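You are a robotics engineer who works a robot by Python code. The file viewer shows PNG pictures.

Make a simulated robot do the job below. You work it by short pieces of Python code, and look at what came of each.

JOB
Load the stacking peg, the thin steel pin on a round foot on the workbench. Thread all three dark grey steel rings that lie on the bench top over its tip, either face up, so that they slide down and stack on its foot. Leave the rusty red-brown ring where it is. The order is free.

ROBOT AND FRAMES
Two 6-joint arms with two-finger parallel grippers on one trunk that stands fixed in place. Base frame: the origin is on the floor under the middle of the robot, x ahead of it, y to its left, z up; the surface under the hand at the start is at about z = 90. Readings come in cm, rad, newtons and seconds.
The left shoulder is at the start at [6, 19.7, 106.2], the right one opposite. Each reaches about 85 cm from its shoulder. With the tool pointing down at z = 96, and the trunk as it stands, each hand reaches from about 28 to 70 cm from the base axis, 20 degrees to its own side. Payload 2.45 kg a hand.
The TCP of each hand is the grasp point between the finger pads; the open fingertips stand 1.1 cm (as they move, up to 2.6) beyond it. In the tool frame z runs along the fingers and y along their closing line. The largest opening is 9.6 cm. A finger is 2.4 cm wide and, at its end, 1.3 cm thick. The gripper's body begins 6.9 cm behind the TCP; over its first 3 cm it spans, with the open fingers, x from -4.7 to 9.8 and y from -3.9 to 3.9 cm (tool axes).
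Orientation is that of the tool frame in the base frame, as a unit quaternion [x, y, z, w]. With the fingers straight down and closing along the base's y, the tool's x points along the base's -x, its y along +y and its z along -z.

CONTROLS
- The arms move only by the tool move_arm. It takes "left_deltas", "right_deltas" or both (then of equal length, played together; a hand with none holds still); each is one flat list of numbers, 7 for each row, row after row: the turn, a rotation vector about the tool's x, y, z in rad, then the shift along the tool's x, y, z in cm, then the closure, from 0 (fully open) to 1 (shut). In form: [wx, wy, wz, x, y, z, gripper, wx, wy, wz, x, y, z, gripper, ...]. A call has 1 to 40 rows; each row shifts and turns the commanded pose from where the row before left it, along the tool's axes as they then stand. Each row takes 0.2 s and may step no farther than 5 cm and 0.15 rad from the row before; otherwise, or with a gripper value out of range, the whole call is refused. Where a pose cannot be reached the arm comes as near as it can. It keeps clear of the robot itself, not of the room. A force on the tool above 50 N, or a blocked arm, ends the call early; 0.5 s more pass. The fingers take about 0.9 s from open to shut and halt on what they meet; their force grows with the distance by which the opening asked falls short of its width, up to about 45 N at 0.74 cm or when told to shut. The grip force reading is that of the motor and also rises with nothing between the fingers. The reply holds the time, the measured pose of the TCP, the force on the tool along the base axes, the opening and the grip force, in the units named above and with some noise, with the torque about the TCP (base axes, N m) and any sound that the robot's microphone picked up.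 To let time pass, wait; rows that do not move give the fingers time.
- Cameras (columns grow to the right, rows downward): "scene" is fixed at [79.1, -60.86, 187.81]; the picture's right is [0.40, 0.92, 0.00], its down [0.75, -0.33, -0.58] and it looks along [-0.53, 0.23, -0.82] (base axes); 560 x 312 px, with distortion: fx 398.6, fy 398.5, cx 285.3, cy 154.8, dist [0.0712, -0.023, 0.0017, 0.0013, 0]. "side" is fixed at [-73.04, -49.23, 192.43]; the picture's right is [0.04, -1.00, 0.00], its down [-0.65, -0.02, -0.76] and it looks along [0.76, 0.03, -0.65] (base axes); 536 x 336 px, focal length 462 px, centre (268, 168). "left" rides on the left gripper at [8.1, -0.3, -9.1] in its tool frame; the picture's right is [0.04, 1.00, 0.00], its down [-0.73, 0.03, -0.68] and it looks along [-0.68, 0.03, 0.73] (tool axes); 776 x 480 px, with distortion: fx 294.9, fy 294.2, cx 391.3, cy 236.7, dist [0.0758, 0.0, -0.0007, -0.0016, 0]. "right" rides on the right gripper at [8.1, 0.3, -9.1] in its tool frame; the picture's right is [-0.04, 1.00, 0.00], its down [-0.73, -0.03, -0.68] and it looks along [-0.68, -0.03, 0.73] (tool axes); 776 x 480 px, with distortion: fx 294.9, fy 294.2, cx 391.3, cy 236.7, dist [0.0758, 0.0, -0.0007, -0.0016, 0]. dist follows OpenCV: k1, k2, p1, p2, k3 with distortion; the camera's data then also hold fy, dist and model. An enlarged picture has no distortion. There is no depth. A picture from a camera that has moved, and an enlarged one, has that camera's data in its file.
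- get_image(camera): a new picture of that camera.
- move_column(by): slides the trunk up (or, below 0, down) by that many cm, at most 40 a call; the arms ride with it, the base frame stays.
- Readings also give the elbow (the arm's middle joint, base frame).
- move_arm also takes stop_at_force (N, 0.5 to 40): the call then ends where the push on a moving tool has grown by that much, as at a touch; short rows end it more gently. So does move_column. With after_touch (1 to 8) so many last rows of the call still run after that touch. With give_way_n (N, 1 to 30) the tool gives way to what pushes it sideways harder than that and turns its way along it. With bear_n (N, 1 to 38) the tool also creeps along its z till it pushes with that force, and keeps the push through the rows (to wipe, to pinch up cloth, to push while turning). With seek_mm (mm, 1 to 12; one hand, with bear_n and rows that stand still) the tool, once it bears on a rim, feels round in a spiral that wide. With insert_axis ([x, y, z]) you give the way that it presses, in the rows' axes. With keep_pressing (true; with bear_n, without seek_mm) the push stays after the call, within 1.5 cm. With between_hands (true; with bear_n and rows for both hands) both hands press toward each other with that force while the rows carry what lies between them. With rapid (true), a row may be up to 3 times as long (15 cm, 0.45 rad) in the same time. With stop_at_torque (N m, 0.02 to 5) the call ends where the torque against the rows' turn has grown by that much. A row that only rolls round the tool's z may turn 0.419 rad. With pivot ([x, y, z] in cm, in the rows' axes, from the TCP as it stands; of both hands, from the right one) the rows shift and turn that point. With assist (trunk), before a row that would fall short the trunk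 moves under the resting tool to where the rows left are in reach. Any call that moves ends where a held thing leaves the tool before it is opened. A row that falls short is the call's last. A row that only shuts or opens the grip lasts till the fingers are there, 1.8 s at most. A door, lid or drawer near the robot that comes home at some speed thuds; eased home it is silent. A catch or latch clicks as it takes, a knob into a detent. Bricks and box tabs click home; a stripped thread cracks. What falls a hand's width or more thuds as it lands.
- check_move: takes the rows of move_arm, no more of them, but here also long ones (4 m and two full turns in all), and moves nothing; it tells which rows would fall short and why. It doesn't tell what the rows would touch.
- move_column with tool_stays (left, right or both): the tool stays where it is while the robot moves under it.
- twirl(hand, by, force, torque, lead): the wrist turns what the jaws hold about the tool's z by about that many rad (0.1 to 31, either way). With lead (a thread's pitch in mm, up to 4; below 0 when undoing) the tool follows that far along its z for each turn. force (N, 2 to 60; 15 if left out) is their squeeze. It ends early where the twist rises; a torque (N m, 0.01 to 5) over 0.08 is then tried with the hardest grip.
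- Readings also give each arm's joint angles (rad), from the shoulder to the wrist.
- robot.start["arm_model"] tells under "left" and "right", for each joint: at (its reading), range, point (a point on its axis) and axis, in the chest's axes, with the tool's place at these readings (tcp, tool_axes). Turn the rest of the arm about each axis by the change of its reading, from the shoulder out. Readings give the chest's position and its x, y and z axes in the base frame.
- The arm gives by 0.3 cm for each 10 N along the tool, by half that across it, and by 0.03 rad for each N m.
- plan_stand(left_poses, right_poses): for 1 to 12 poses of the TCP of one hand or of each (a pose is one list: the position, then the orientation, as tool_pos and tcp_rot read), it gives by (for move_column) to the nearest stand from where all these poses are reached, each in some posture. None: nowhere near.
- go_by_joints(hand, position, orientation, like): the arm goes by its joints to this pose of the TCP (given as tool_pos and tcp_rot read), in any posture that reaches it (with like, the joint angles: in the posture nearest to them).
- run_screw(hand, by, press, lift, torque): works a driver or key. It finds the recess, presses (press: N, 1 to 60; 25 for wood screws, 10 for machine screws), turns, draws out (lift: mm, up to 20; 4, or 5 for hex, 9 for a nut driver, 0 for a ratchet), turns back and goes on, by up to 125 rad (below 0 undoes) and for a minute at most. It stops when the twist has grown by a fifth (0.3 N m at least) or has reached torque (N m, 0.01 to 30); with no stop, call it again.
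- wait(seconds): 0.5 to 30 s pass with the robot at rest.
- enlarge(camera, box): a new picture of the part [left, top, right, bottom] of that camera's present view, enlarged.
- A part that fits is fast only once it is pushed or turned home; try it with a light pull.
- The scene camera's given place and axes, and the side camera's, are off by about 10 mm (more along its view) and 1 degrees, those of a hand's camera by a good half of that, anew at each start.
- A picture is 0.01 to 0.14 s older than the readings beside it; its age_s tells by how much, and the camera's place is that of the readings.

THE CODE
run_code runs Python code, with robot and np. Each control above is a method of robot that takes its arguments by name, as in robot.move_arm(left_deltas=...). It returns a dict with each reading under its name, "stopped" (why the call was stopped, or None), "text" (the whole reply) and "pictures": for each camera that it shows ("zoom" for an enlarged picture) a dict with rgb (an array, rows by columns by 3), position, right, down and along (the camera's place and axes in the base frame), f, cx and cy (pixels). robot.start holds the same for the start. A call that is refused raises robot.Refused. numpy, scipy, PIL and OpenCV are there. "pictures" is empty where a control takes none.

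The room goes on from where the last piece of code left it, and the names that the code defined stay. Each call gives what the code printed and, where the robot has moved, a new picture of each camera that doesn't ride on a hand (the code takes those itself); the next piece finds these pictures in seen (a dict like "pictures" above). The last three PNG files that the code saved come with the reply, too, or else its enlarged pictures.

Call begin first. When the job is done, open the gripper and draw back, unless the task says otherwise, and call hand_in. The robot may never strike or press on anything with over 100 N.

Request:
begin()

```text
The code runs in /workdir/runs/start0.
time: 0.0
left_tool_pos: [50.62, -0.59, 121.66]
left_tcp_rot: [0.0, 1.0, 0.0, -0.001]
left_wrist_force: [0.2, -0.7, 0.8]
left_wrist_torque: [0.03, 0.0, 0.01]
left_grip_width: 9.6
left_grip_force: 0.1
left_joint angles: [-0.623, 0.859, 0.0, 0.508, -0.307, 1.969, 0.532]
left_elbow: [28.6, 10.97, 129.6]
right_tool_pos: [28.67, -33.11, 121.64]
right_tcp_rot: [0.0, 1.0, 0.0, 0.001]
right_wrist_force: [-0.9, 0.0, -0.5]
right_wrist_torque: [-0.01, 0.0, 0.0]
right_grip_width: 9.6
right_grip_force: 0.1
right_joint angles: [-0.012, -0.264, 0.0, 1.717, -0.353, 1.686, -0.028]
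right_elbow: [0.57, -31.17, 137.5]
trunk travel left (down, up): [-53.7, 5.3]
chest position: [0.08, -0.01, 106.12]
chest axes: [[1.0, -0.0002, -0.0004], [0.0002, 1.0, 0.0], [0.0004, 0.0, 1.0]]
at 0 s; pictures: scene, side
```

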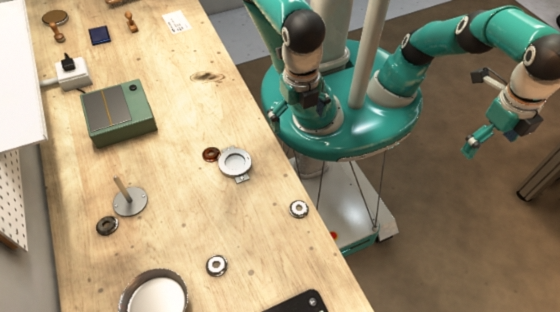

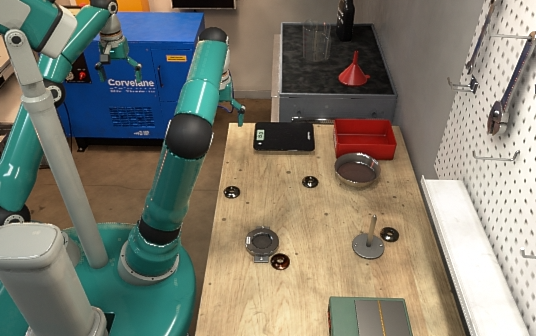

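```python
import numpy as np, cv2
from PIL import Image
print(robot.start.keys())
print(robot.start['arm_model'])
for k,v in robot.start['pictures'].items():
    print(k,{a:(b if a!='rgb' else b.shape) for a,b in v.items()})
r=robot.enlarge(camera='scene',box=[80,130,330,290])
Image.fromarray(r['pictures']['zoom']['rgb']).save('a.png')
print({a:(b if a!='rgb' else b.shape) for a,b in r['pictures']['zoom'].items()})
zs=r['pictures']['zoom']
r=robot.enlarge(camera='side',box=[210,150,420,290])
zd=r['pictures']['zoom']
Image.fromarray(r['pictures']['zoom']['rgb']).save('b.png')
print({a:(b if a!='rgb' else b.shape) for a,b in r['pictures']['zoom'].items()})
r=robot.get_image(camera='right')
Image.fromarray(r['pictures']['right']['rgb']).save('c.png')
print({a:(b if a!='rgb' else b.shape) for a,b in r['pictures']['right'].items()})
```

```text
dict_keys(['stopped', 'text', 'time', 'left_tool_pos', 'left_tcp_rot', 'left_wrist_force', 'left_wrist_torque', 'left_grip_width', 'left_grip_force', 'left_joint angles', 'left_elbow', 'right_tool_pos', 'right_tcp_rot', 'right_wrist_force', 'right_wrist_torque', 'right_grip_width', 'right_grip_force', 'right_joint angles', 'right_elbow', 'trunk travel left (down, up)', 'chest position', 'chest axes', 'pictures', 'arm_model'])
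{'left': {'at': [-0.62378, 0.85853, 0.0, 0.50702, -0.30648, 1.96873, 0.5318], 'range': [[-2.25147, 2.25147], [-1.46608, 2.05949], [0.0, 0.0], [0.03491, 2.56563], [-2.86234, 2.86234], [-2.00713, 2.00713], [-3.00197, 3.00197]], 'point': [[5.96, 14.3, -14.7], [5.95, 19.72, 0.15], [12.12, 17.8, 7.84], [28.39, 11.13, 23.73], [35.05, 8.45, 30.39], [50.46, -0.61, 37.92], [50.46, -0.61, 30.92]], 'axis': [[-0.0004, 0.3429, 0.9394], [0.5843, 0.7624, -0.2781], [0.0, 0.0, 0.0], [0.5843, 0.7624, -0.2781], [-0.7944, 0.4673, -0.3879], [0.5071, 0.8619, 0.0], [-0.0004, 0.0003, 1.0]], 'slides': [False, False, False, False, False, False, False], 'tcp': [50.47, -0.62, 15.76], 'tool_axes': [[-1.0, 0.0, -0.0004], [0.0, 1.0, -0.0003], [0.0004, -0.0003, -1.0]]}, 'right': {'at': [-0.01309, -0.26372, 0.0, 1.7174, -0.35221, 1.68529, -0.02775], 'range': [[-2.25147, 2.25147], [-1.46608, 2.05949], [0.0, 0.0], [0.03491, 2.56563], [-2.86234, 2.86234], [-2.00713, 2.00713], [-3.00197, 3.00197]], 'point': [[5.96, -14.29, -14.7], [5.95, -19.72, 0.15], [3.33, -23.07, 9.25], [0.64, -31.18, 31.36], [9.29, -32.65, 35.71], [28.54, -33.19, 37.94], [28.55, -33.19, 30.94]], 'axis': [[0.0004, 0.3429, -0.9394], [-0.0132, 0.9393, 0.3428], [0.0, 0.0, 0.0], [-0.0132, 0.9393, 0.3428], [0.993, -0.0279, 0.1146], [0.0281, 0.9996, 0.0001], [0.0004, 0.0001, -1.0]], 'slides': [False, False, False, False, False, False, False], 'tcp': [28.55, -33.19, 15.78], 'tool_axes': [[-1.0, 0.0002, -0.0004], [0.0002, 1.0, 0.0001], [0.0004, 0.0001, -1.0]]}}
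scene {'position': array([ 79.1 , -60.86, 187.81]), 'right': array([0.401 , 0.9161, 0.    ]), 'down': array([ 0.7485, -0.3276, -0.5766]), 'along': array([-0.5282,  0.2312, -0.817 ]), 'f': 398.6, 'cx': 285.3, 'cy': 154.8, 'fy': 398.5, 'dist': array([ 0.0712, -0.023 ,  0.0017,  0.0013,  0.    ]), 'model': 'radial', 'age_s': 0.124, 'rgb': (312, 560, 3)}
right {'position': array([ 20.46, -32.75, 130.65]), 'right': array([4.060e-02, 9.992e-01, 4.000e-04]), 'down': array([ 0.7336, -0.03  ,  0.679 ]), 'along': array([ 0.6785, -0.0273, -0.7342]), 'f': 294.9, 'cx': 391.3, 'cy': 236.7, 'fy': 294.2, 'dist': array([ 0.0758,  0.    , -0.0007, -0.0016,  0.    ]), 'model': 'radial', 'age_s': 0.127, 'rgb': (480, 776, 3)}
left {'position': array([ 42.34,  -0.87, 130.69]), 'right': array([-4.050e-02,  9.992e-01, -5.000e-04]), 'down': array([0.7356, 0.0302, 0.6767]), 'along': array([ 0.6762,  0.027 , -0.7362]), 'f': 294.9, 'cx': 391.3, 'cy': 236.7, 'fy': 294.2, 'dist': array([ 0.0758,  0.    , -0.0007, -0.0016,  0.    ]), 'model': 'radial', 'age_s': 0.109, 'rgb': (480, 776, 3)}
side {'position': array([-73.04, -49.23, 192.43]), 'right': array([ 0.0367, -0.9993,  0.    ]), 'down': array([-0.6457, -0.0237, -0.7632]), 'along': array([ 0.7627,  0.028 , -0.6462]), 'f': 461.6, 'cx': 268.0, 'cy': 168.0, 'age_s': 0.119, 'rgb': (336, 536, 3)}
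{'position': array([ 79.1 , -60.86, 187.81]), 'right': array([0.401 , 0.9161, 0.    ]), 'down': array([ 0.7485, -0.3276, -0.5766]), 'along': array([-0.5282,  0.2312, -0.817 ]), 'f': 783.5, 'cx': 434.9, 'cy': 48.6, 'age_s': 0.124, 'rgb': (312, 560, 3)}
{'position': array([-73.04, -49.23, 192.43]), 'right': array([ 0.0367, -0.9993,  0.    ]), 'down': array([-0.6457, -0.0237, -0.7632]), 'along': array([ 0.7627,  0.028 , -0.6462]), 'f': 1107.8, 'cx': 155.2, 'cy': 43.2, 'age_s': 0.119, 'rgb': (336, 536, 3)}
{'position': array([ 20.46, -32.75, 130.65]), 'right': array([4.060e-02, 9.992e-01, 4.000e-04]), 'down': array([ 0.7336, -0.03  ,  0.679 ]), 'along': array([ 0.6785, -0.0273, -0.7342]), 'f': 294.9, 'cx': 391.3, 'cy': 236.7, 'fy': 294.2, 'dist': array([ 0.0758,  0.    , -0.0007, -0.0016,  0.    ]), 'model': 'radial', 'age_s': 0.127, 'rgb': (480, 776, 3)}
at 0 s; pictures: a.png, b.png, c.png
```

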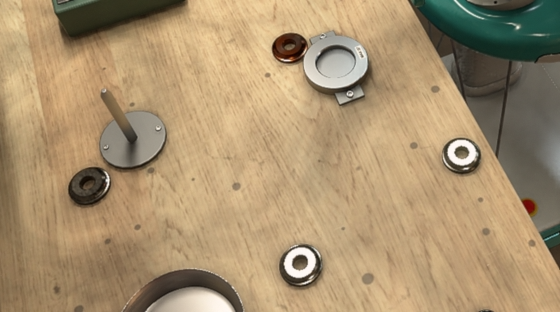

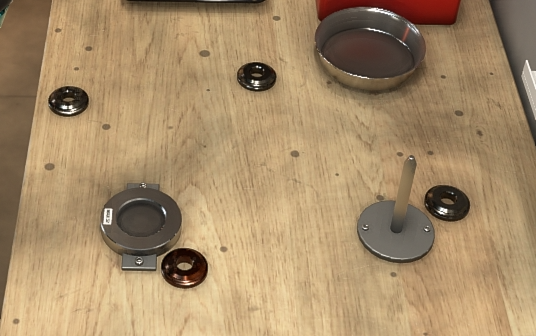

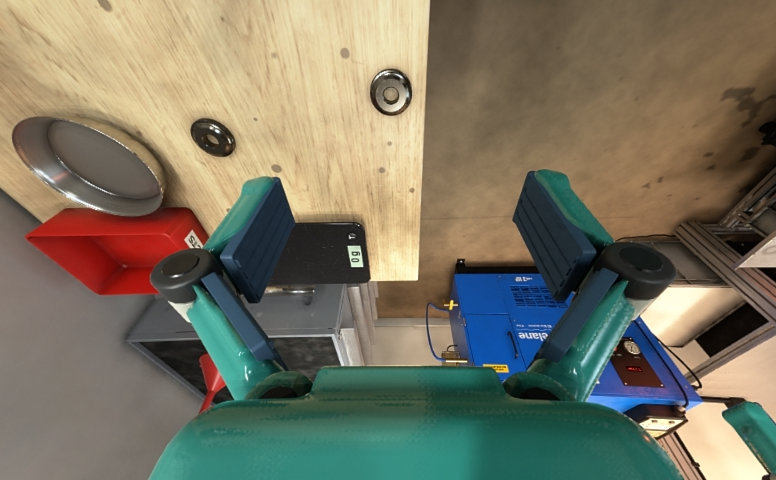

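```python
from scipy.spatial.transform import Rotation as Rot
def ray(p,u,v):
    f=p['f'];fy=p.get('fy',f)
    if 'dist' in p and p['dist'] is not None:
        K=np.array([[f,0,p['cx']],[0,fy,p['cy']],[0,0,1.]])
        x,y=cv2.undistortPoints(np.array([[[u,v]]],float),K,np.array(p['dist'],float))[0,0]
    else: x=(u-p['cx'])/f;y=(v-p['cy'])/fy
    d=x*np.array(p['right'])+y*np.array(p['down'])+np.array(p['along'])
    return np.array(p['position'],float),d/np.linalg.norm(d)
def onz(p,u,v,z):
    o,d=ray(p,u,v); return o+d*(z-o[2])/d[2]
def tri(rs):
    A=np.zeros((3,3));b=np.zeros(3)
    for o,d in rs:
        M=np.eye(3)-np.outer(d,d);A+=M;b+=M@o
    x=np.linalg.solve(A,b)
    return x,[round(float(np.linalg.norm(np.cross(x-o,d))),3) for o,d in rs]
def proj(p,X):
    X=np.atleast_2d(X)-np.array(p['position'])
    c=np.stack([X@p['right'],X@p['down'],X@p['along']],1)
    f=p['f'];fy=p.get('fy',f)
    K=np.array([[f,0,p['cx']],[0,fy,p['cy']],[0,0,1.]])
    d=np.array(p['dist'],float) if 'dist' in p else np.zeros(5)
    return cv2.projectPoints(c.astype(float),np.zeros(3),np.zeros(3),K,d)[0][:,0]
def save(p,n,s=1):
    im=Image.fromarray(p['rgb'])
    if s!=1: im=im.resize((int(im.width*s),int(im.height*s)),Image.LANCZOS)
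    im.save(n)
pts={'A':((461,154),(68,99)),'B':((300,263),(256,74)),'C':((89,185),(447,201)),'rust':((289,46),(184,266)),'tip':((104,90),(412,157)),'foot':((132,139),(396,230)),'nest':((336,60),(142,218))}
for k,(a,b) in pts.items():
    print(k,tri([ray(zs,*a),ray(zd,*b)]))
r0=robot.start['pictures']['right']
print(onz(r0,390,92,91),onz(r0,213,137,91))
print(tri([ray(zs,461,154),ray(zd,68,99),ray(r0,390,92)]))
print(tri([ray(zs,300,263),ray(zd,256,74),ray(r0,213,137)]))
save(robot.enlarge(camera='scene',box=[85,170,185,240])['pictures']['zoom'],'a.png',1.5)
save(robot.enlarge(camera='side',box=[335,205,425,265])['pictures']['zoom'],'b.png',1.5)
save(robot.enlarge(camera='right',box=[325,52,455,132])['pictures']['zoom'],'c.png',1.)
```

```text
A (array([ 34.20377647, -35.4372758 ,  90.99322139]), [1.818, 1.818])
B (array([ 40.34841706, -60.66848064,  91.25293537]), [1.796, 1.796])
C (array([ 18.78949906, -83.25279286,  90.95578501]), [1.863, 1.863])
rust (array([  7.21819097, -51.55097312,  90.96110555]), [1.977, 1.977])
tip (array([ 13.9180992 , -76.34741212, 103.36060575]), [1.72, 1.72])
foot (array([ 13.96100157, -76.5406738 ,  90.86345238]), [1.93, 1.93])
nest (array([ 13.1907226 , -46.24240132,  92.04578307]), [1.751, 1.751])
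[ 32.56169289 -33.37627543  91.        ] [ 37.67203489 -57.62096981  91.        ]
(array([ 33.62289629, -34.69223936,  90.47289094]), [2.419, 1.531, 1.562])
(array([ 39.70578812, -60.15297093,  89.81712056]), [2.333, 1.962, 1.873])
at 0 s; pictures: a.png, b.png, c.png
```

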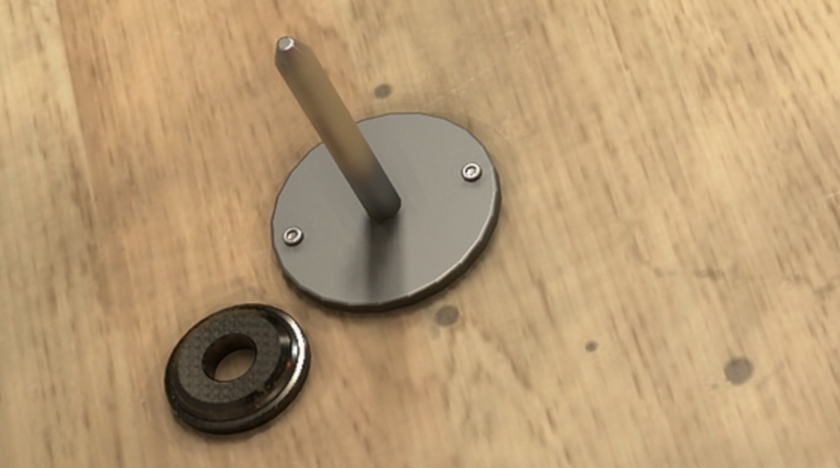

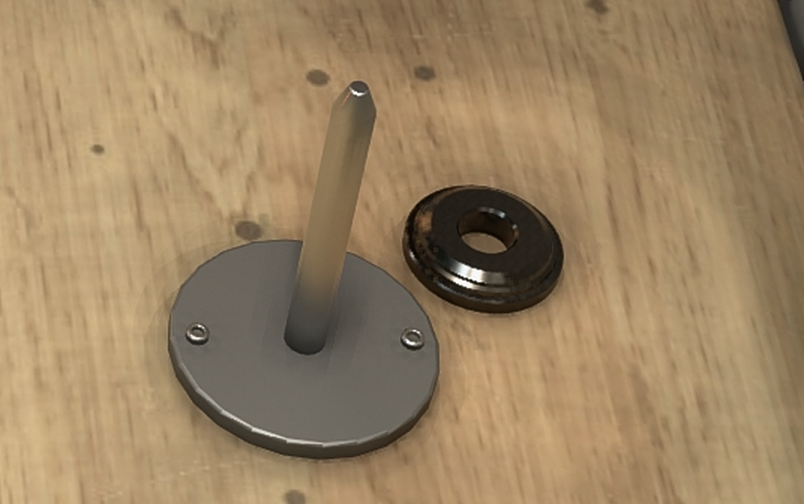

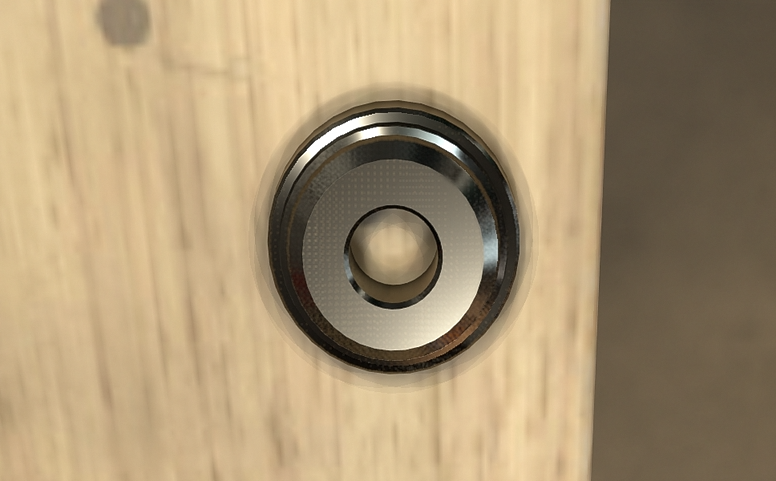

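```python
R0=np.diag([-1.,1,-1])
def RY(yaw,tilt=0):
    return Rot.from_euler('z',yaw,degrees=True).as_matrix()@R0@Rot.from_euler('y',tilt,degrees=True).as_matrix()
S={'last':robot.start,'g':0.0}
def pose(r=None):
    r=r or S['last']
    return np.array(r['right_tool_pos'],float),Rot.from_quat(r['right_tcp_rot']).as_matrix()
def rows_to(p0,Ra,p1,Rb,g,step=3.0,ang=0.12,nmin=1):
    w=Rot.from_matrix(Ra.T@Rb).as_rotvec()
    n=int(max(nmin,np.ceil(np.linalg.norm(p1-p0)/step),np.ceil(np.linalg.norm(w)/ang)))
    rows=[];R=Ra.copy()
    for i in range(n):
        rows.append(list(w/n)+list(R.T@(p1-p0)/n)+[g])
        R=R@Rot.from_rotvec(w/n).as_matrix()
    return rows
def flat(rows): return [float(x) for r in rows for x in r]
def show(r):
    p,R=pose(r)
    e=Rot.from_matrix(R@R0.T).as_euler('zyx',degrees=True)
    print('t',r['time'],'pos',p,'ypr',e.round(2),'F',r['right_wrist_force'],'T',r['right_wrist_torque'],'w',r['right_grip_width'],'gf',r['right_grip_force'],'stop',r['stopped'])
def do(rows,**kw):
    r=robot.move_arm(right_deltas=flat(rows),**kw);S['last']=r;return r
def goto(p1,Rb,g=None,step=3.0,ang=0.12,quiet=False,nmin=1,**kw):
    if g is None:g=S['g']
    S['g']=g
    p0,Ra=pose()
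    rows=rows_to(p0,Ra,np.array(p1,float),Rb,g,step,ang,nmin)
    r=do(rows,**kw)
    if not quiet: show(r)
    return r
def check(p1,Rb):
    p0,Ra=pose()
    return robot.check_move(right_deltas=flat(rows_to(p0,Ra,np.array(p1,float),Rb,S['g'],4,0.14)))['text']
views=[]
def snap(name=None):
    r=robot.get_image(camera='right')
    p=r['pictures']['right']
    if 'right_tool_pos' in r: S['last']=r
    p['pose']=pose()
    views.append(p)
    if name: save(p,name)
    return p
for P,y in [((32.5,-34,105),0),((38,-58,105),-45),((13,-75,115),-90),((18,-81,112),-135),((18,-81,112),120),((18,-81,112),-170)]:
    print(P,y,check(P,RY(y)))
r=robot.get_image(camera='right');print(r.keys())
```

```text
(32.5, -34, 105) 0 every row is in reach
(38, -58, 105) -45 every row is in reach
(13, -75, 115) -90 right hand would fall short: row 12 (row 12: joint 5 at its end (1 is at the shoulder); short by 2.0 cm and 0.07 rad; the last pose is in reach with the trunk moved by 5.0 cm; with assist the robot looks for a place from which the rows are in reach)
(18, -81, 112) -135 right hand would fall short: row 15, 16, 17 (row 15: the arm is stretched; short by 2.7 cm and 0.122 rad; no clear posture reaches the last pose from here; it does with the tool turned by [-0.524, 0.0, 0.0] rad about the base axes; with assist the robot looks for a place from which the rows are in reach)
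(18, -81, 112) 120 right hand would fall short: row 13, 14, 15 (row 13: joint 6 at its end (1 is at the shoulder); short by 2.2 cm and 0.087 rad; no clear posture reaches the last pose from here; it does with the tool turned by [-0.454, -0.262, 0.0] rad about the base axes; with assist the robot looks for a place from which the rows are in reach)
(18, -81, 112) -170 right hand would fall short: row 19, 20, 21, 22 (row 19: the arm is stretched; short by 1.8 cm and 0.105 rad; no clear posture reaches the last pose from here; it does with the tool turned by [-0.524, -0.087, 0.0] rad about the base axes; with assist the robot looks for a place from which the rows are in reach)
dict_keys(['stopped', 'text', 'taken', 'pictures'])
at 0 s; pictures: scene, side
```

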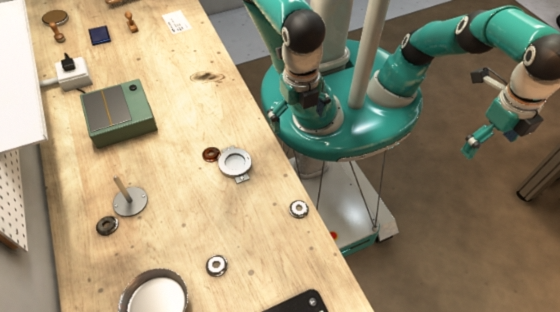

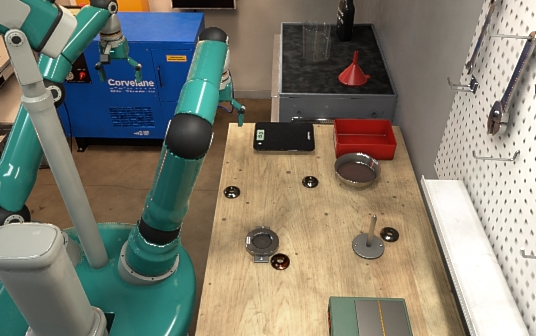

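```python
from scipy.optimize import least_squares
AM=robot.start['arm_model']['right']
q_at=np.array(AM['at']);rng=np.array(AM['range']);PT=np.array(AM['point']);AX=np.array(AM['axis'])
print(AM['tool_axes'])
def fk(q,cz=106.12,allp=False):
    R=np.eye(3);t=np.zeros(3);pts=[]
    for i in range(7):
        pts.append(R@PT[i]+t)
        if i==2: continue
        Ri=Rot.from_rotvec(AX[i]/np.linalg.norm(AX[i])*(q[i]-q_at[i])).as_matrix()
        t=R@(PT[i]-Ri@PT[i])+t; R=R@Ri
    c=np.array([0.08,-0.01,cz])
    if allp: return np.array(pts+[R@np.array(AM['tcp'])+t])+c
    return R@np.array(AM['tcp'])+t+c,R@np.array(AM['tool_axes']).T
idx=[0,1,3,4,5,6]
def ik(p,R,cz=106.12,q0=None):
    q0=np.array(q_at if q0 is None else q0)
    def f(x):
        q=np.zeros(7);q[idx]=x
        a,b=fk(q,cz)
        return np.r_[a-p,30*Rot.from_matrix(b.T@R).as_rotvec()]
    s=least_squares(f,np.clip(q0[idx],rng[idx,0]+1e-3,rng[idx,1]-1e-3),bounds=(rng[idx,0],rng[idx,1]))
    q=np.zeros(7);q[idx]=s.x
    return q,np.linalg.norm(s.fun)
for cz in [106.12,111.3,100]:
  print('cz',cz)
  for P in [(18,-81.5,91),(18,-81.5,98),(18,-81.5,106),(13,-75,106),(13,-75,98)]:
    for tilt in [0,15,30]:
        q,e=ik(np.array(P),RY(-80,tilt),cz,[-1,0.8,0,0.6,0,1.5,0])
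        print(P,tilt,RY(-80,tilt)[:,2].round(2),q.round(2),round(e,2))
```

```text
[[-1.0, 0.0002, -0.0004], [0.0002, 1.0, 0.0001], [0.0004, 0.0001, -1.0]]
cz 106.12
(18, -81.5, 91) 0 [ 0.  0. -1.] [ 1.36  1.01  0.    0.23 -0.07  1.54  0.03] 0.73
(18, -81.5, 91) 15 [-0.04  0.25 -0.97] [ 1.36  1.02  0.    0.23 -0.07  1.7   0.03] 5.34
(18, -81.5, 91) 30 [-0.09  0.49 -0.87] [ 1.36  1.04  0.    0.23 -0.06  1.87  0.03] 9.83
(18, -81.5, 98) 0 [ 0.  0. -1.] [ 1.35  0.9   0.    0.23 -0.08  1.63  0.03] 1.65
(18, -81.5, 98) 15 [-0.04  0.25 -0.97] [ 1.35  0.92  0.    0.23 -0.07  1.79  0.03] 6.2
(18, -81.5, 98) 30 [-0.09  0.49 -0.87] [ 1.36  0.94  0.    0.23 -0.06  1.96  0.03] 10.58
(18, -81.5, 106) 0 [ 0.  0. -1.] [ 1.34  0.78  0.    0.23 -0.08  1.72  0.03] 3.45
(18, -81.5, 106) 15 [-0.04  0.25 -0.97] [ 1.34  0.8   0.    0.23 -0.07  1.88  0.03] 7.92
(18, -81.5, 106) 30 [-0.09  0.49 -0.87] [ 1.35  0.81  0.    0.28 -0.06  2.01  0.03] 12.18
(13, -75, 106) 0 [ 0.  0. -1.] [ 1.41  0.48  0.    0.8  -0.05  1.51 -0.02] 0.0
(13, -75, 106) 15 [-0.04  0.25 -0.97] [ 1.41  0.78  0.    0.23 -0.07  2.01 -0.04] 2.19
(13, -75, 106) 30 [-0.09  0.49 -0.87] [ 1.41  0.71  0.    0.47 -0.07  2.01 -0.03] 6.64
(13, -75, 98) 0 [ 0.  0. -1.] [ 1.42  0.5   0.    1.04 -0.05  1.25 -0.02] 0.0
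(13, -75, 98) 15 [-0.04  0.25 -0.97] [ 1.42  0.91  0.    0.23 -0.06  1.91 -0.04] 0.36
(13, -75, 98) 30 [-0.09  0.49 -0.87] [ 1.42  0.9   0.    0.33 -0.07  2.01 -0.04] 4.62
cz 111.3
(18, -81.5, 91) 0 [ 0.  0. -1.] [ 1.37  1.09  0.    0.23 -0.07  1.47  0.03] 0.44
(18, -81.5, 91) 15 [-0.04  0.25 -0.97] [ 1.37  1.1   0.    0.23 -0.06  1.63  0.02] 5.09
(18, -81.5, 91) 30 [-0.09  0.49 -0.87] [ 1.37  1.12  0.    0.23 -0.06  1.79  0.02] 9.64
(18, -81.5, 98) 0 [ 0.  0. -1.] [ 1.36  0.98  0.    0.23 -0.07  1.57  0.03] 0.91
(18, -81.5, 98) 15 [-0.04  0.25 -0.97] [ 1.36  1.    0.    0.23 -0.07  1.73  0.03] 5.51
(18, -81.5, 98) 30 [-0.09  0.49 -0.87] [ 1.36  1.02  0.    0.23 -0.06  1.89  0.03] 9.97
(18, -81.5, 106) 0 [ 0.  0. -1.] [ 1.35  0.86  0.    0.23 -0.08  1.67  0.03] 2.2
(18, -81.5, 106) 15 [-0.04  0.25 -0.97] [ 1.35  0.88  0.    0.23 -0.07  1.83  0.03] 6.72
(18, -81.5, 106) 30 [-0.09  0.49 -0.87] [ 1.35  0.9   0.    0.23 -0.06  1.99  0.03] 11.05
(13, -75, 106) 0 [ 0.  0. -1.] [ 1.42  0.49  0.    0.97 -0.05  1.34 -0.02] 0.0
(13, -75, 106) 15 [-0.04  0.25 -0.97] [ 1.42  0.86  0.    0.23 -0.06  1.95 -0.04] 0.91
(13, -75, 106) 30 [-0.09  0.49 -0.87] [ 1.42  0.83  0.    0.38 -0.07  2.01 -0.03] 5.21
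(13, -75, 98) 0 [ 0.  0. -1.] [ 1.43  0.56  0.    1.12 -0.05  1.12 -0.02] 0.0
(13, -75, 98) 15 [-0.04  0.25 -0.97] [ 1.43  0.88  0.    0.47 -0.06  1.71 -0.03] 0.0
(13, -75, 98) 30 [-0.09  0.49 -0.87] [ 1.42  1.02  0.    0.23 -0.07  2.   -0.04] 3.94
cz 100
(18, -81.5, 91) 0 [ 0.  0. -1.] [ 1.35  0.92  0.    0.23 -0.08  1.62  0.03] 1.5
(18, -81.5, 91) 15 [-0.04  0.25 -0.97] [ 1.35  0.93  0.    0.23 -0.07  1.78  0.03] 6.06
(18, -81.5, 91) 30 [-0.09  0.49 -0.87] [ 1.36  0.96  0.    0.23 -0.06  1.95  0.03] 10.45
(18, -81.5, 98) 0 [ 0.  0. -1.] [ 1.34  0.81  0.    0.23 -0.08  1.7   0.03] 2.96
(18, -81.5, 98) 15 [-0.04  0.25 -0.97] [ 1.34  0.83  0.    0.23 -0.07  1.86  0.03] 7.45
(18, -81.5, 98) 30 [-0.09  0.49 -0.87] [ 1.35  0.85  0.    0.26 -0.06  2.01  0.03] 11.72
(18, -81.5, 106) 0 [ 0.  0. -1.] [ 1.33  0.69  0.    0.23 -0.09  1.78  0.03] 5.34
(18, -81.5, 106) 15 [-0.04  0.25 -0.97] [ 1.33  0.72  0.    0.23 -0.08  1.94  0.03] 9.74
(18, -81.5, 106) 30 [-0.09  0.49 -0.87] [ 1.34  0.7   0.    0.35 -0.07  2.01  0.04] 14.02
(13, -75, 106) 0 [ 0.  0. -1.] [ 1.41  0.62  0.    0.31 -0.06  1.87 -0.04] 0.0
(13, -75, 106) 15 [-0.04  0.25 -0.97] [ 1.4   0.64  0.    0.33 -0.07  2.01 -0.04] 4.23
(13, -75, 106) 30 [-0.09  0.49 -0.87] [ 1.4   0.59  0.    0.54 -0.08  2.01 -0.03] 8.84
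(13, -75, 98) 0 [ 0.  0. -1.] [ 1.42  0.48  0.    0.88 -0.05  1.44 -0.02] 0.0
(13, -75, 98) 15 [-0.04  0.25 -0.97] [ 1.41  0.81  0.    0.23 -0.07  1.99 -0.04] 1.68
(13, -75, 98) 30 [-0.09  0.49 -0.87] [ 1.41  0.75  0.    0.44 -0.07  2.01 -0.03] 6.07
at 0 s; pictures: none, as the robot has not moved
```

```python
snap()
r=robot.move_column(by=5.0);S['last']=r;show(r);print(r['chest position'])
goto((30,-42,112),RY(-30));snap('a.png')
goto((24,-58,114),RY(-60));snap('b.png')
goto((14,-68,114),RY(-85));snap('c.png')
print(S['last']['text'])
```

```text
t 1.2 pos [ 28.69 -33.32 126.59] ypr [ 0.  0. -0.] F [0.0, -0.2, 0.1] T [0.0, 0.02, 0.01] w 9.6 gf 0.0 stop None
[0.16, -0.07, 111.08]
t 3.6 pos [ 30.06 -41.95 112.12] ypr [-30.13   0.08   0.14] F [-0.1, -0.2, -0.6] T [0.03, 0.0, 0.01] w 9.6 gf 0.0 stop None
t 5.7 pos [ 23.94 -57.92 114.04] ypr [-5.975e+01  1.000e-02 -2.600e-01] F [-0.1, 0.5, -0.6] T [0.05, 0.01, 0.0] w 9.6 gf 0.1 stop None
t 7.9 pos [ 14.04 -68.17 114.08] ypr [-85.06   0.    -0.  ] F [0.1, -0.9, 0.6] T [0.05, 0.02, 0.0] w 9.6 gf 0.1 stop None
time: 7.9
left_tool_pos: [50.62, -0.74, 126.56]
left_tcp_rot: [0.0, 1.0, 0.0, -0.002]
left_wrist_force: [-0.4, -0.8, 0.6]
left_wrist_torque: [0.0, 0.02, 0.01]
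left_grip_width: 9.6
left_grip_force: 0.1
left_joint angles: [-0.623, 0.862, 0.0, 0.503, -0.307, 1.97, 0.531]
left_elbow: [28.43, 11.08, 134.76]
right_tool_pos: [14.04, -68.17, 114.08]
right_tcp_rot: [0.676, 0.737, 0.0, 0.0]
right_wrist_force: [0.1, -0.9, 0.6]
right_wrist_torque: [0.05, 0.02, 0.0]
right_grip_width: 9.6
right_grip_force: 0.1
right_joint angles: [1.36, 0.195, 0.0, 1.216, -0.073, 1.388, 0.126]
right_elbow: [8.16, -39.83, 138.21]
right joints allow a turn about the tool's z of: [2.793, -3.142]
trunk travel left (down, up): [-58.7, 0.3]
chest position: [0.14, -0.06, 111.09]
chest axes: [[1.0, 0.0, -0.0004], [0.0, 1.0, 0.0001], [0.0004, -0.0001, 1.0]]
at 8 s; pictures: scene, side, a.png, b.png, c.png
```

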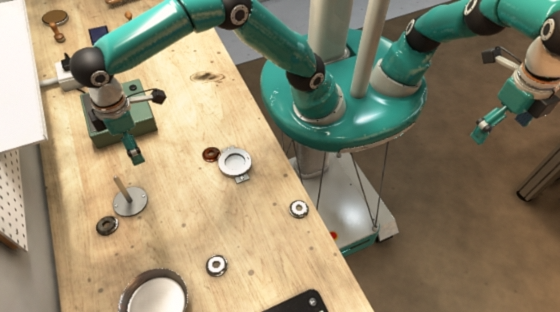

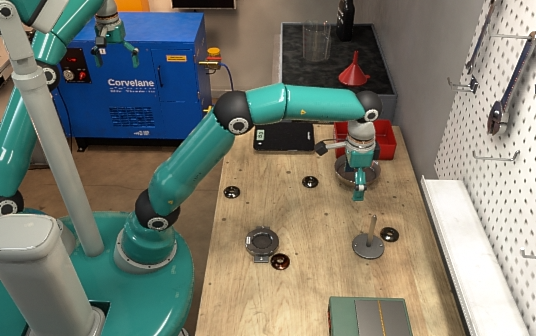

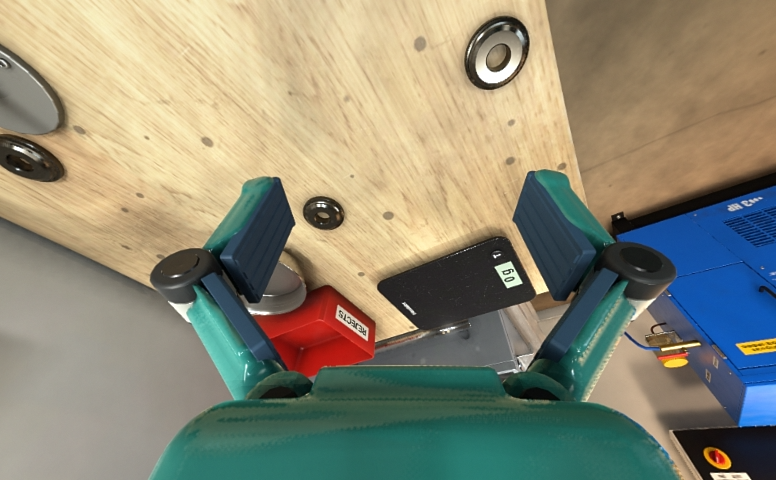

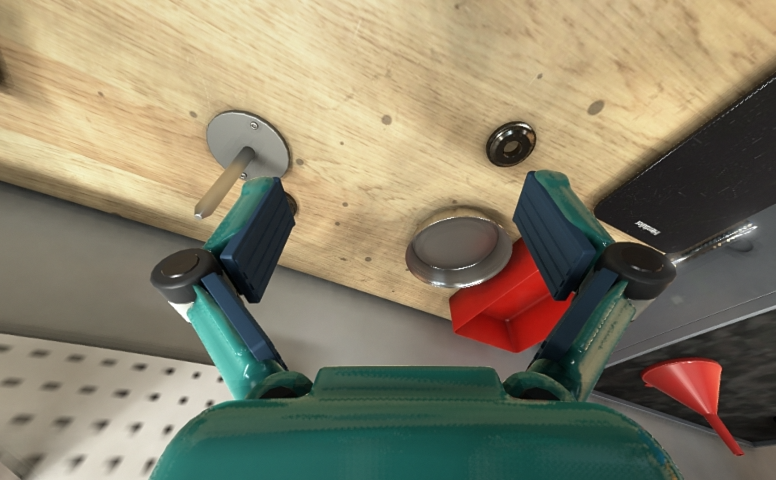

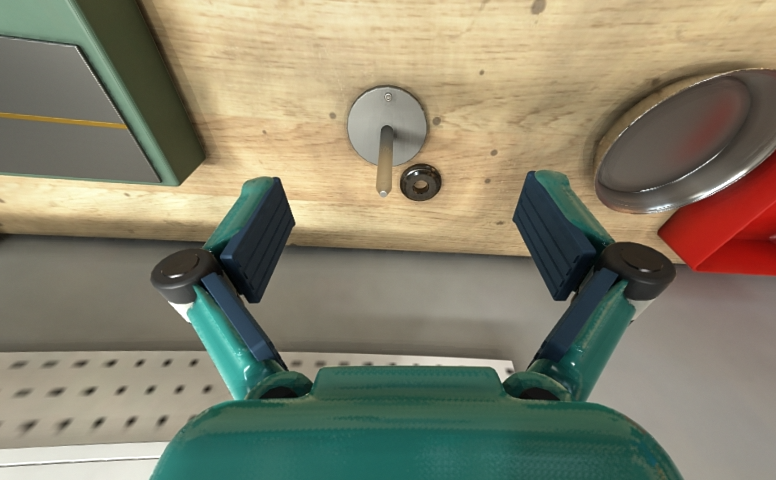

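```python
np.set_printoptions(suppress=True,precision=3)
goto((14,-72,110),RY(-40));snap('a.png')
goto((16,-73,110),RY(0));snap()
goto((20,-70,112),RY(40));snap()
goto((14,-72,110),RY(-85));snap()
goto((14,-72,110),RY(-130));snap('b.png')
goto((16,-72,112),RY(-175));snap('c.png')
```

```text
t 9.6 pos [ 13.91 -71.91 109.98] ypr [-40.13  -0.33   0.24] F [-0.2, -0.3, -0.2] T [0.0, 0.03, 0.0] w 9.6 gf 0.1 stop None
t 11.3 pos [ 16.12 -72.76 110.02] ypr [ 0.46  0.   -0.  ] F [-0.5, -0.2, -0.5] T [0.0, 0.02, -0.03] w 9.6 gf 0.0 stop None
t 12.9 pos [ 19.97 -70.3  111.93] ypr [39.62  0.35 -0.37] F [-0.2, -0.5, -0.3] T [0.02, 0.01, -0.02] w 9.6 gf 0.1 stop None
t 17.0 pos [ 14.02 -71.91 110.1 ] ypr [-85.06  -0.06   0.57] F [0.2, 0.4, 0.2] T [-0.05, 0.01, -0.01] w 9.6 gf 0.1 stop None
t 18.9 pos [ 14.02 -71.94 110.11] ypr [-129.95    0.11   -0.3 ] F [-0.4, 0.9, -0.2] T [0.02, 0.02, -0.03] w 9.6 gf 0.0 stop None
t 20.7 pos [ 16.   -72.03 111.87] ypr [-175.3    -0.     -0.11] F [0.1, -1.3, 0.4] T [0.0, 0.03, -0.06] w 9.6 gf 0.1 stop None
at 21 s; pictures: scene, side, a.png, b.png, c.png
```

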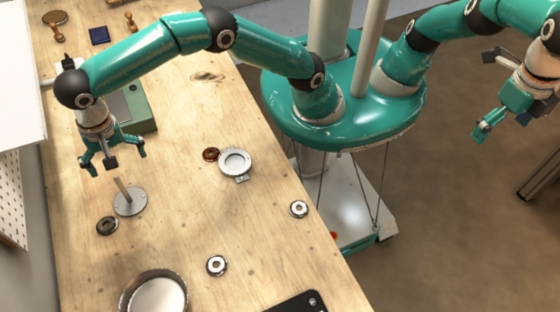

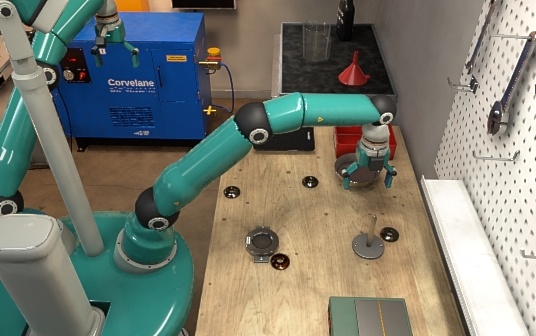

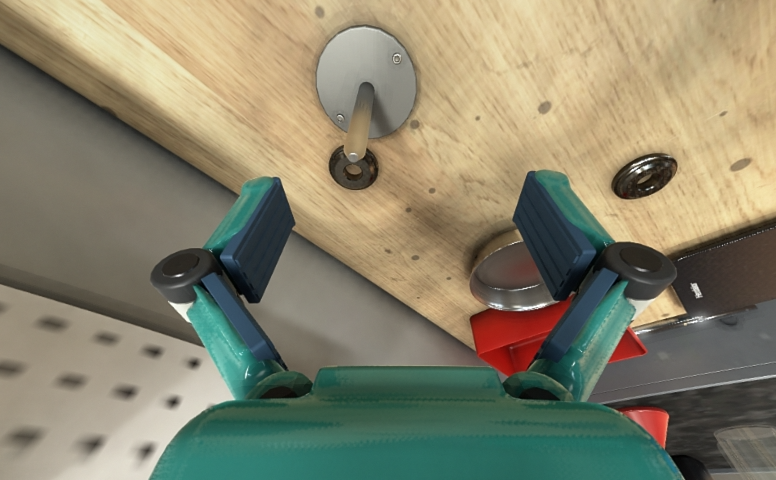

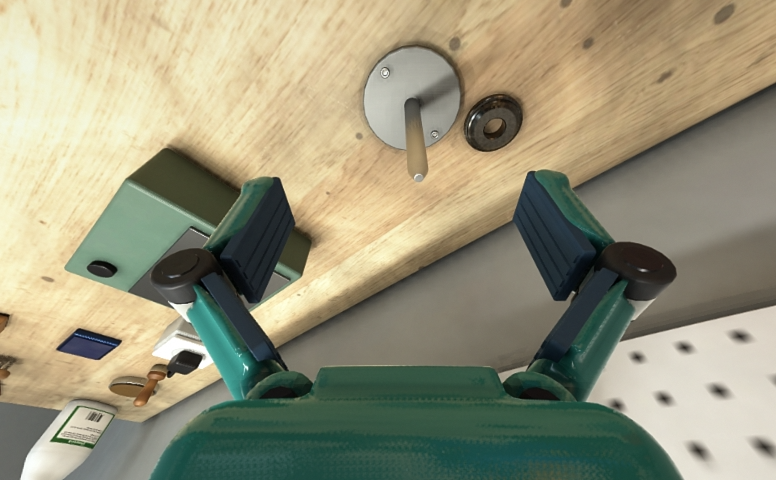

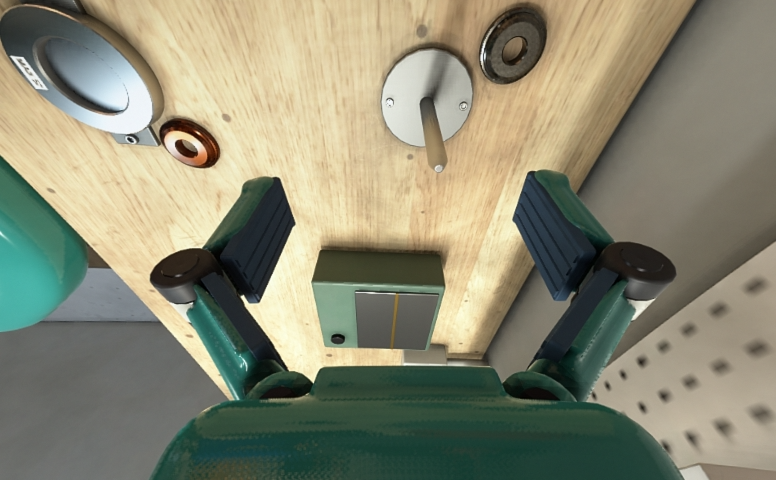

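```python
gm=np.ones((480,776),np.uint8)*255
cv2.fillPoly(gm,[np.array([(235,170),(290,168),(305,225),(272,305),(300,360),(520,360),(545,305),(505,220),(522,162),(575,165),(620,232),(690,250),(690,300),(640,340),(620,400),(700,480),(130,480),(200,390),(140,290),(145,250),(195,235)])],0)
def rect(p,z,x0=-5,x1=55,y0=-95,y1=-28,res=12):
    xs=np.arange(x0,x1,1/res);ys=np.arange(y0,y1,1/res)
    X,Y=np.meshgrid(xs,ys)
    P=np.stack([X.ravel(),Y.ravel(),np.full(X.size,z)],1)-p['position']
    c=np.stack([P@p['right'],P@p['down'],P@p['along']],1)
    ok=c[:,2]>3
    x=c[:,0]/np.maximum(c[:,2],3);y=c[:,1]/np.maximum(c[:,2],3)
    k1,k2,p1,p2,k3=p.get('dist',np.zeros(5));r2=x*x+y*y
    xd=x*(1+k1*r2+k2*r2*r2)+2*p1*x*y+p2*(r2+2*x*x);yd=y*(1+k1*r2+k2*r2*r2)+p1*(r2+2*y*y)+2*p2*x*y
    u=(xd*p['f']+p['cx']).reshape(X.shape).astype(np.float32);v=(yd*p.get('fy',p['f'])+p['cy']).reshape(X.shape).astype(np.float32)
    im=cv2.remap(p['rgb'],u,v,cv2.INTER_CUBIC)
    m=cv2.remap(gm,u,v,cv2.INTER_NEAREST)*(ok&(np.linalg.norm(P,axis=1)<55)).reshape(X.shape)
    return im,m.astype(np.uint8),u,v
sift=cv2.SIFT_create(6000,contrastThreshold=0.015)
def feats(p):
    im,m,u,v=rect(p,90)
    hsv=cv2.cvtColor(cv2.GaussianBlur(im,(0,0),3),cv2.COLOR_RGB2HSV)
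    wood=((hsv[...,0]>10)&(hsv[...,0]<28)&(hsv[...,1]>30)&(hsv[...,2]>110)).astype(np.uint8)*255
    m=cv2.erode(m&wood,np.ones((13,13),np.uint8))
    k,d=sift.detectAndCompute(cv2.cvtColor(im,cv2.COLOR_RGB2GRAY),m)
    xy=np.array([a.pt for a in k]);W=np.c_[xy[:,0]/12-5,xy[:,1]/12-95,np.full(len(xy),90)]
    return xy,d,proj(p,W)
F=[feats(p) for p in views]
print([len(f[0]) for f in F])
def match(i,j):
    ms=cv2.BFMatcher().knnMatch(F[i][1],F[j][1],k=2)
    g=[(a.queryIdx,a.trainIdx) for a,b in ms if a.distance<0.8*b.distance and np.linalg.norm(F[i][0][a.queryIdx]-F[j][0][a.trainIdx])<40]
    if len(g)<10: return None
    g=np.array(g)
    H,inl=cv2.findHomography(F[i][0][g[:,0]],F[j][0][g[:,1]],cv2.RANSAC,1.5)
    if H is None or inl.sum()<10:return None
    g=g[inl.ravel()>0]
    if len(g)>60: g=g[np.random.choice(len(g),60,replace=False)]
    return (i,j,F[i][2][g[:,0]],F[j][2][g[:,1]])
M=[m for i in range(len(views)) for j in range(i) for m in [match(i,j)] if m]
print([(m[0],m[1],len(m[2])) for m in M])
def norm(p,uv):
    K=np.array([[p['f'],0,p['cx']],[0,p.get('fy',p['f']),p['cy']],[0,0,1.]])
    x=cv2.undistortPoints(np.array(uv,float).reshape(-1,1,2),K,np.array(p.get('dist',np.zeros(5)),float))[:,0]
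    return np.c_[x,np.ones(len(x))]
def camRT(p,c,e=np.zeros(6)):
    Rc=np.stack([p['right'],p['down'],p['along']],1)
    Rc=Rot.from_matrix(Rc).as_matrix()
    return Rot.from_rotvec(e[3:]).as_matrix()@Rc@Rot.from_rotvec(c[3:6]).as_matrix(),p['position']+Rc@c[:3]+e[:3]
def BA(M,n):
    MN=[(i,j,norm(views[i],a),norm(views[j],b)) for i,j,a,b in M]
    def f(x):
        c=x[:6];h=x[6];E=x[7:].reshape(-1,6)
        C=[camRT(views[i],c,E[i]) for i in range(n)]
        out=[]
        for i,j,a,b in MN:
            da=a@C[i][0].T;db=b@C[j][0].T
            A=C[i][1]+da*((h-C[i][1][2])/da[:,2:]);B=C[j][1]+db*((h-C[j][1][2])/db[:,2:])
            out.append((A-B)[:,:2].ravel()/0.1)
        out+=[c[:3]/0.6,c[3:]/0.012,(E[:,:3]/0.04).ravel(),(E[:,3:]/0.0015).ravel()]
        return np.concatenate(out)
    x0=np.zeros(7+6*n);x0[6]=90
    s=least_squares(f,x0,loss='soft_l1')
    cov=np.linalg.inv(s.jac.T@s.jac)
    print('rms',np.sqrt(np.mean(s.fun**2))*0.1,'c',s.x[:7],'sd',np.sqrt(np.diag(cov))[:7])
    return s.x
xb=BA(M,len(views));print(xb[7:].reshape(-1,6))
```

```text
[1287, 2214, 2290, 1498, 1879, 1751, 2525, 1125, 1408, 1507]
[(1, 0, 60), (2, 0, 60), (2, 1, 60), (3, 0, 30), (3, 1, 60), (3, 2, 60), (4, 0, 60), (4, 1, 60), (4, 2, 60), (4, 3, 60), (5, 0, 60), (5, 1, 60), (5, 2, 60), (5, 3, 60), (5, 4, 60), (6, 0, 60), (6, 1, 60), (6, 2, 60), (6, 3, 60), (6, 4, 60), (6, 5, 60), (7, 1, 60), (7, 2, 60), (7, 3, 60), (7, 4, 60), (7, 5, 60), (7, 6, 60), (8, 1, 41), (8, 2, 60), (8, 3, 60), (8, 4, 60), (8, 5, 60), (8, 6, 60), (8, 7, 60), (9, 1, 41), (9, 2, 60), (9, 3, 60), (9, 4, 60), (9, 5, 60), (9, 6, 60), (9, 7, 60), (9, 8, 60)]
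rms 0.03300964307141198 c [-0.328  0.484  0.571 -0.007 -0.008 -0.011 89.693] sd [0.023 0.61  0.664 0.001 0.001 0.001 0.903]
[[ 0.019 -0.093  0.044 -0.002 -0.     0.   ]
 [-0.131  0.052  0.053  0.001 -0.    -0.002]
 [ 0.008 -0.024 -0.006  0.    -0.    -0.   ]
 [ 0.041  0.059 -0.004  0.001 -0.     0.001]
 [-0.006  0.108  0.14  -0.     0.001 -0.006]
 [ 0.006 -0.016 -0.049  0.001 -0.001 -0.   ]
 [ 0.009  0.001 -0.017  0.001 -0.    -0.   ]
 [ 0.017 -0.037 -0.011 -0.     0.001  0.012]
 [-0.046 -0.001 -0.06  -0.002  0.    -0.001]
 [-0.01  -0.003  0.001  0.001 -0.001  0.003]]
at 21 s; pictures: none, as the robot has not moved
```

```python
def settle(t=0.5):
    r=robot.wait(seconds=t);S['last']=r;return r
def zoom_at(X,half=45,name=None,p=None,c=None):
    p=p or views[-1]
    u,v=proj(corr(p),X)[0]
    w=half*776/480
    box=[int(max(0,u-w)),int(max(0,v-half)),int(min(776,u+w)),int(min(480,v+half))]
    z=robot.enlarge(camera='right',box=box)['pictures']['zoom']
    z['pose']=pose()
    if name: save(z,name)
    return z
def corr(p,e=np.zeros(6)):
    R,t=camRT(p,xb[:6],e);q=dict(p)
    q['right'],q['down'],q['along']=R.T;q['position']=t
    return q
tip0,e=tri([ray(corr(views[3]),384,193),ray(corr(views[4]),353,157),ray(corr(views[8]),418,178),ray(corr(views[9]),439,168)]);print(tip0,e)
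C0,e=tri([ray(corr(views[3]),421,184),ray(corr(views[4]),353,169),ray(corr(views[8]),495,127),ray(corr(views[9]),514,50)]);print(C0,e)
Z=[]
settle();snap();Z.append(zoom_at(tip0,40))
for P,R in [((14,-72,109),RY(-130)),((13,-73,109),RY(-85)),((14,-72,109),RY(-30)),((15,-72,110),RY(15))]:
    goto(P,R);settle();snap();Z.append(zoom_at(tip0,40))
for P,R in [((18,-68,110),RY(-60,-25)),((22,-58,108),RY(-60,20)),((24,-58,110),Rot.from_euler('y',20,degrees=True).as_matrix()@RY(-90)),((24,-58,110),Rot.from_euler('y',-20,degrees=True).as_matrix()@RY(-90))]:
    print(check(P,R))
    goto(P,R);settle();snap()
Image.fromarray(np.vstack([np.hstack([Z[0]['rgb'],Z[1]['rgb']]),np.hstack([Z[2]['rgb'],Z[3]['rgb']])])).save('a.png')
save(Z[4],'b.png')
```

```text
[ 12.927 -74.831 102.686] [0.004, 0.02, 0.005, 0.024]
[ 17.529 -81.717  90.488] [0.045, 0.134, 0.156, 0.158]
t 22.9 pos [ 13.93 -71.79 109.05] ypr [-129.43   -0.05    0.15] F [-1.2, 0.9, -0.9] T [-0.02, -0.01, 0.02] w 9.6 gf 0.0 stop None
t 25.2 pos [ 12.94 -73.08 109.03] ypr [-85.22  -0.32   0.18] F [-0.1, -0.4, 0.9] T [-0.01, 0.03, 0.02] w 9.6 gf 0.1 stop None
t 27.8 pos [ 14.12 -72.06 108.93] ypr [-29.8    0.16   0.28] F [1.4, -0.1, -0.7] T [0.0, -0.05, -0.04] w 9.6 gf 0.2 stop None
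t 30.2 pos [ 14.91 -72.01 110.02] ypr [15.4  -0.29 -0.42] F [0.1, 0.2, 0.0] T [0.0, 0.0, 0.0] w 9.6 gf 0.1 stop None
every row is in reach
t 33.5 pos [ 17.9  -67.88 109.95] ypr [-62.78 -12.01 -21.66] F [-0.4, -0.3, 0.1] T [0.01, -0.02, -0.02] w 9.6 gf 0.1 stop None
every row is in reach
t 35.9 pos [ 22.19 -58.05 108.24] ypr [-61.48   9.9   17.55] F [-0.4, -0.4, 0.9] T [0.01, -0.01, -0.02] w 9.6 gf 0.0 stop None
every row is in reach
t 38.1 pos [ 23.96 -58.   109.86] ypr [-89.85  19.96   0.06] F [-0.5, -0.8, -0.3] T [0.03, 0.0, -0.02] w 9.6 gf 0.1 stop None
every row is in reach
t 40.2 pos [ 23.89 -57.93 109.97] ypr [-90.   -20.36  -0.  ] F [-0.5, -0.5, 1.2] T [0.0, 0.02, -0.02] w 9.6 gf 0.1 stop None
at 41 s; pictures: scene, side, a.png, b.png
```

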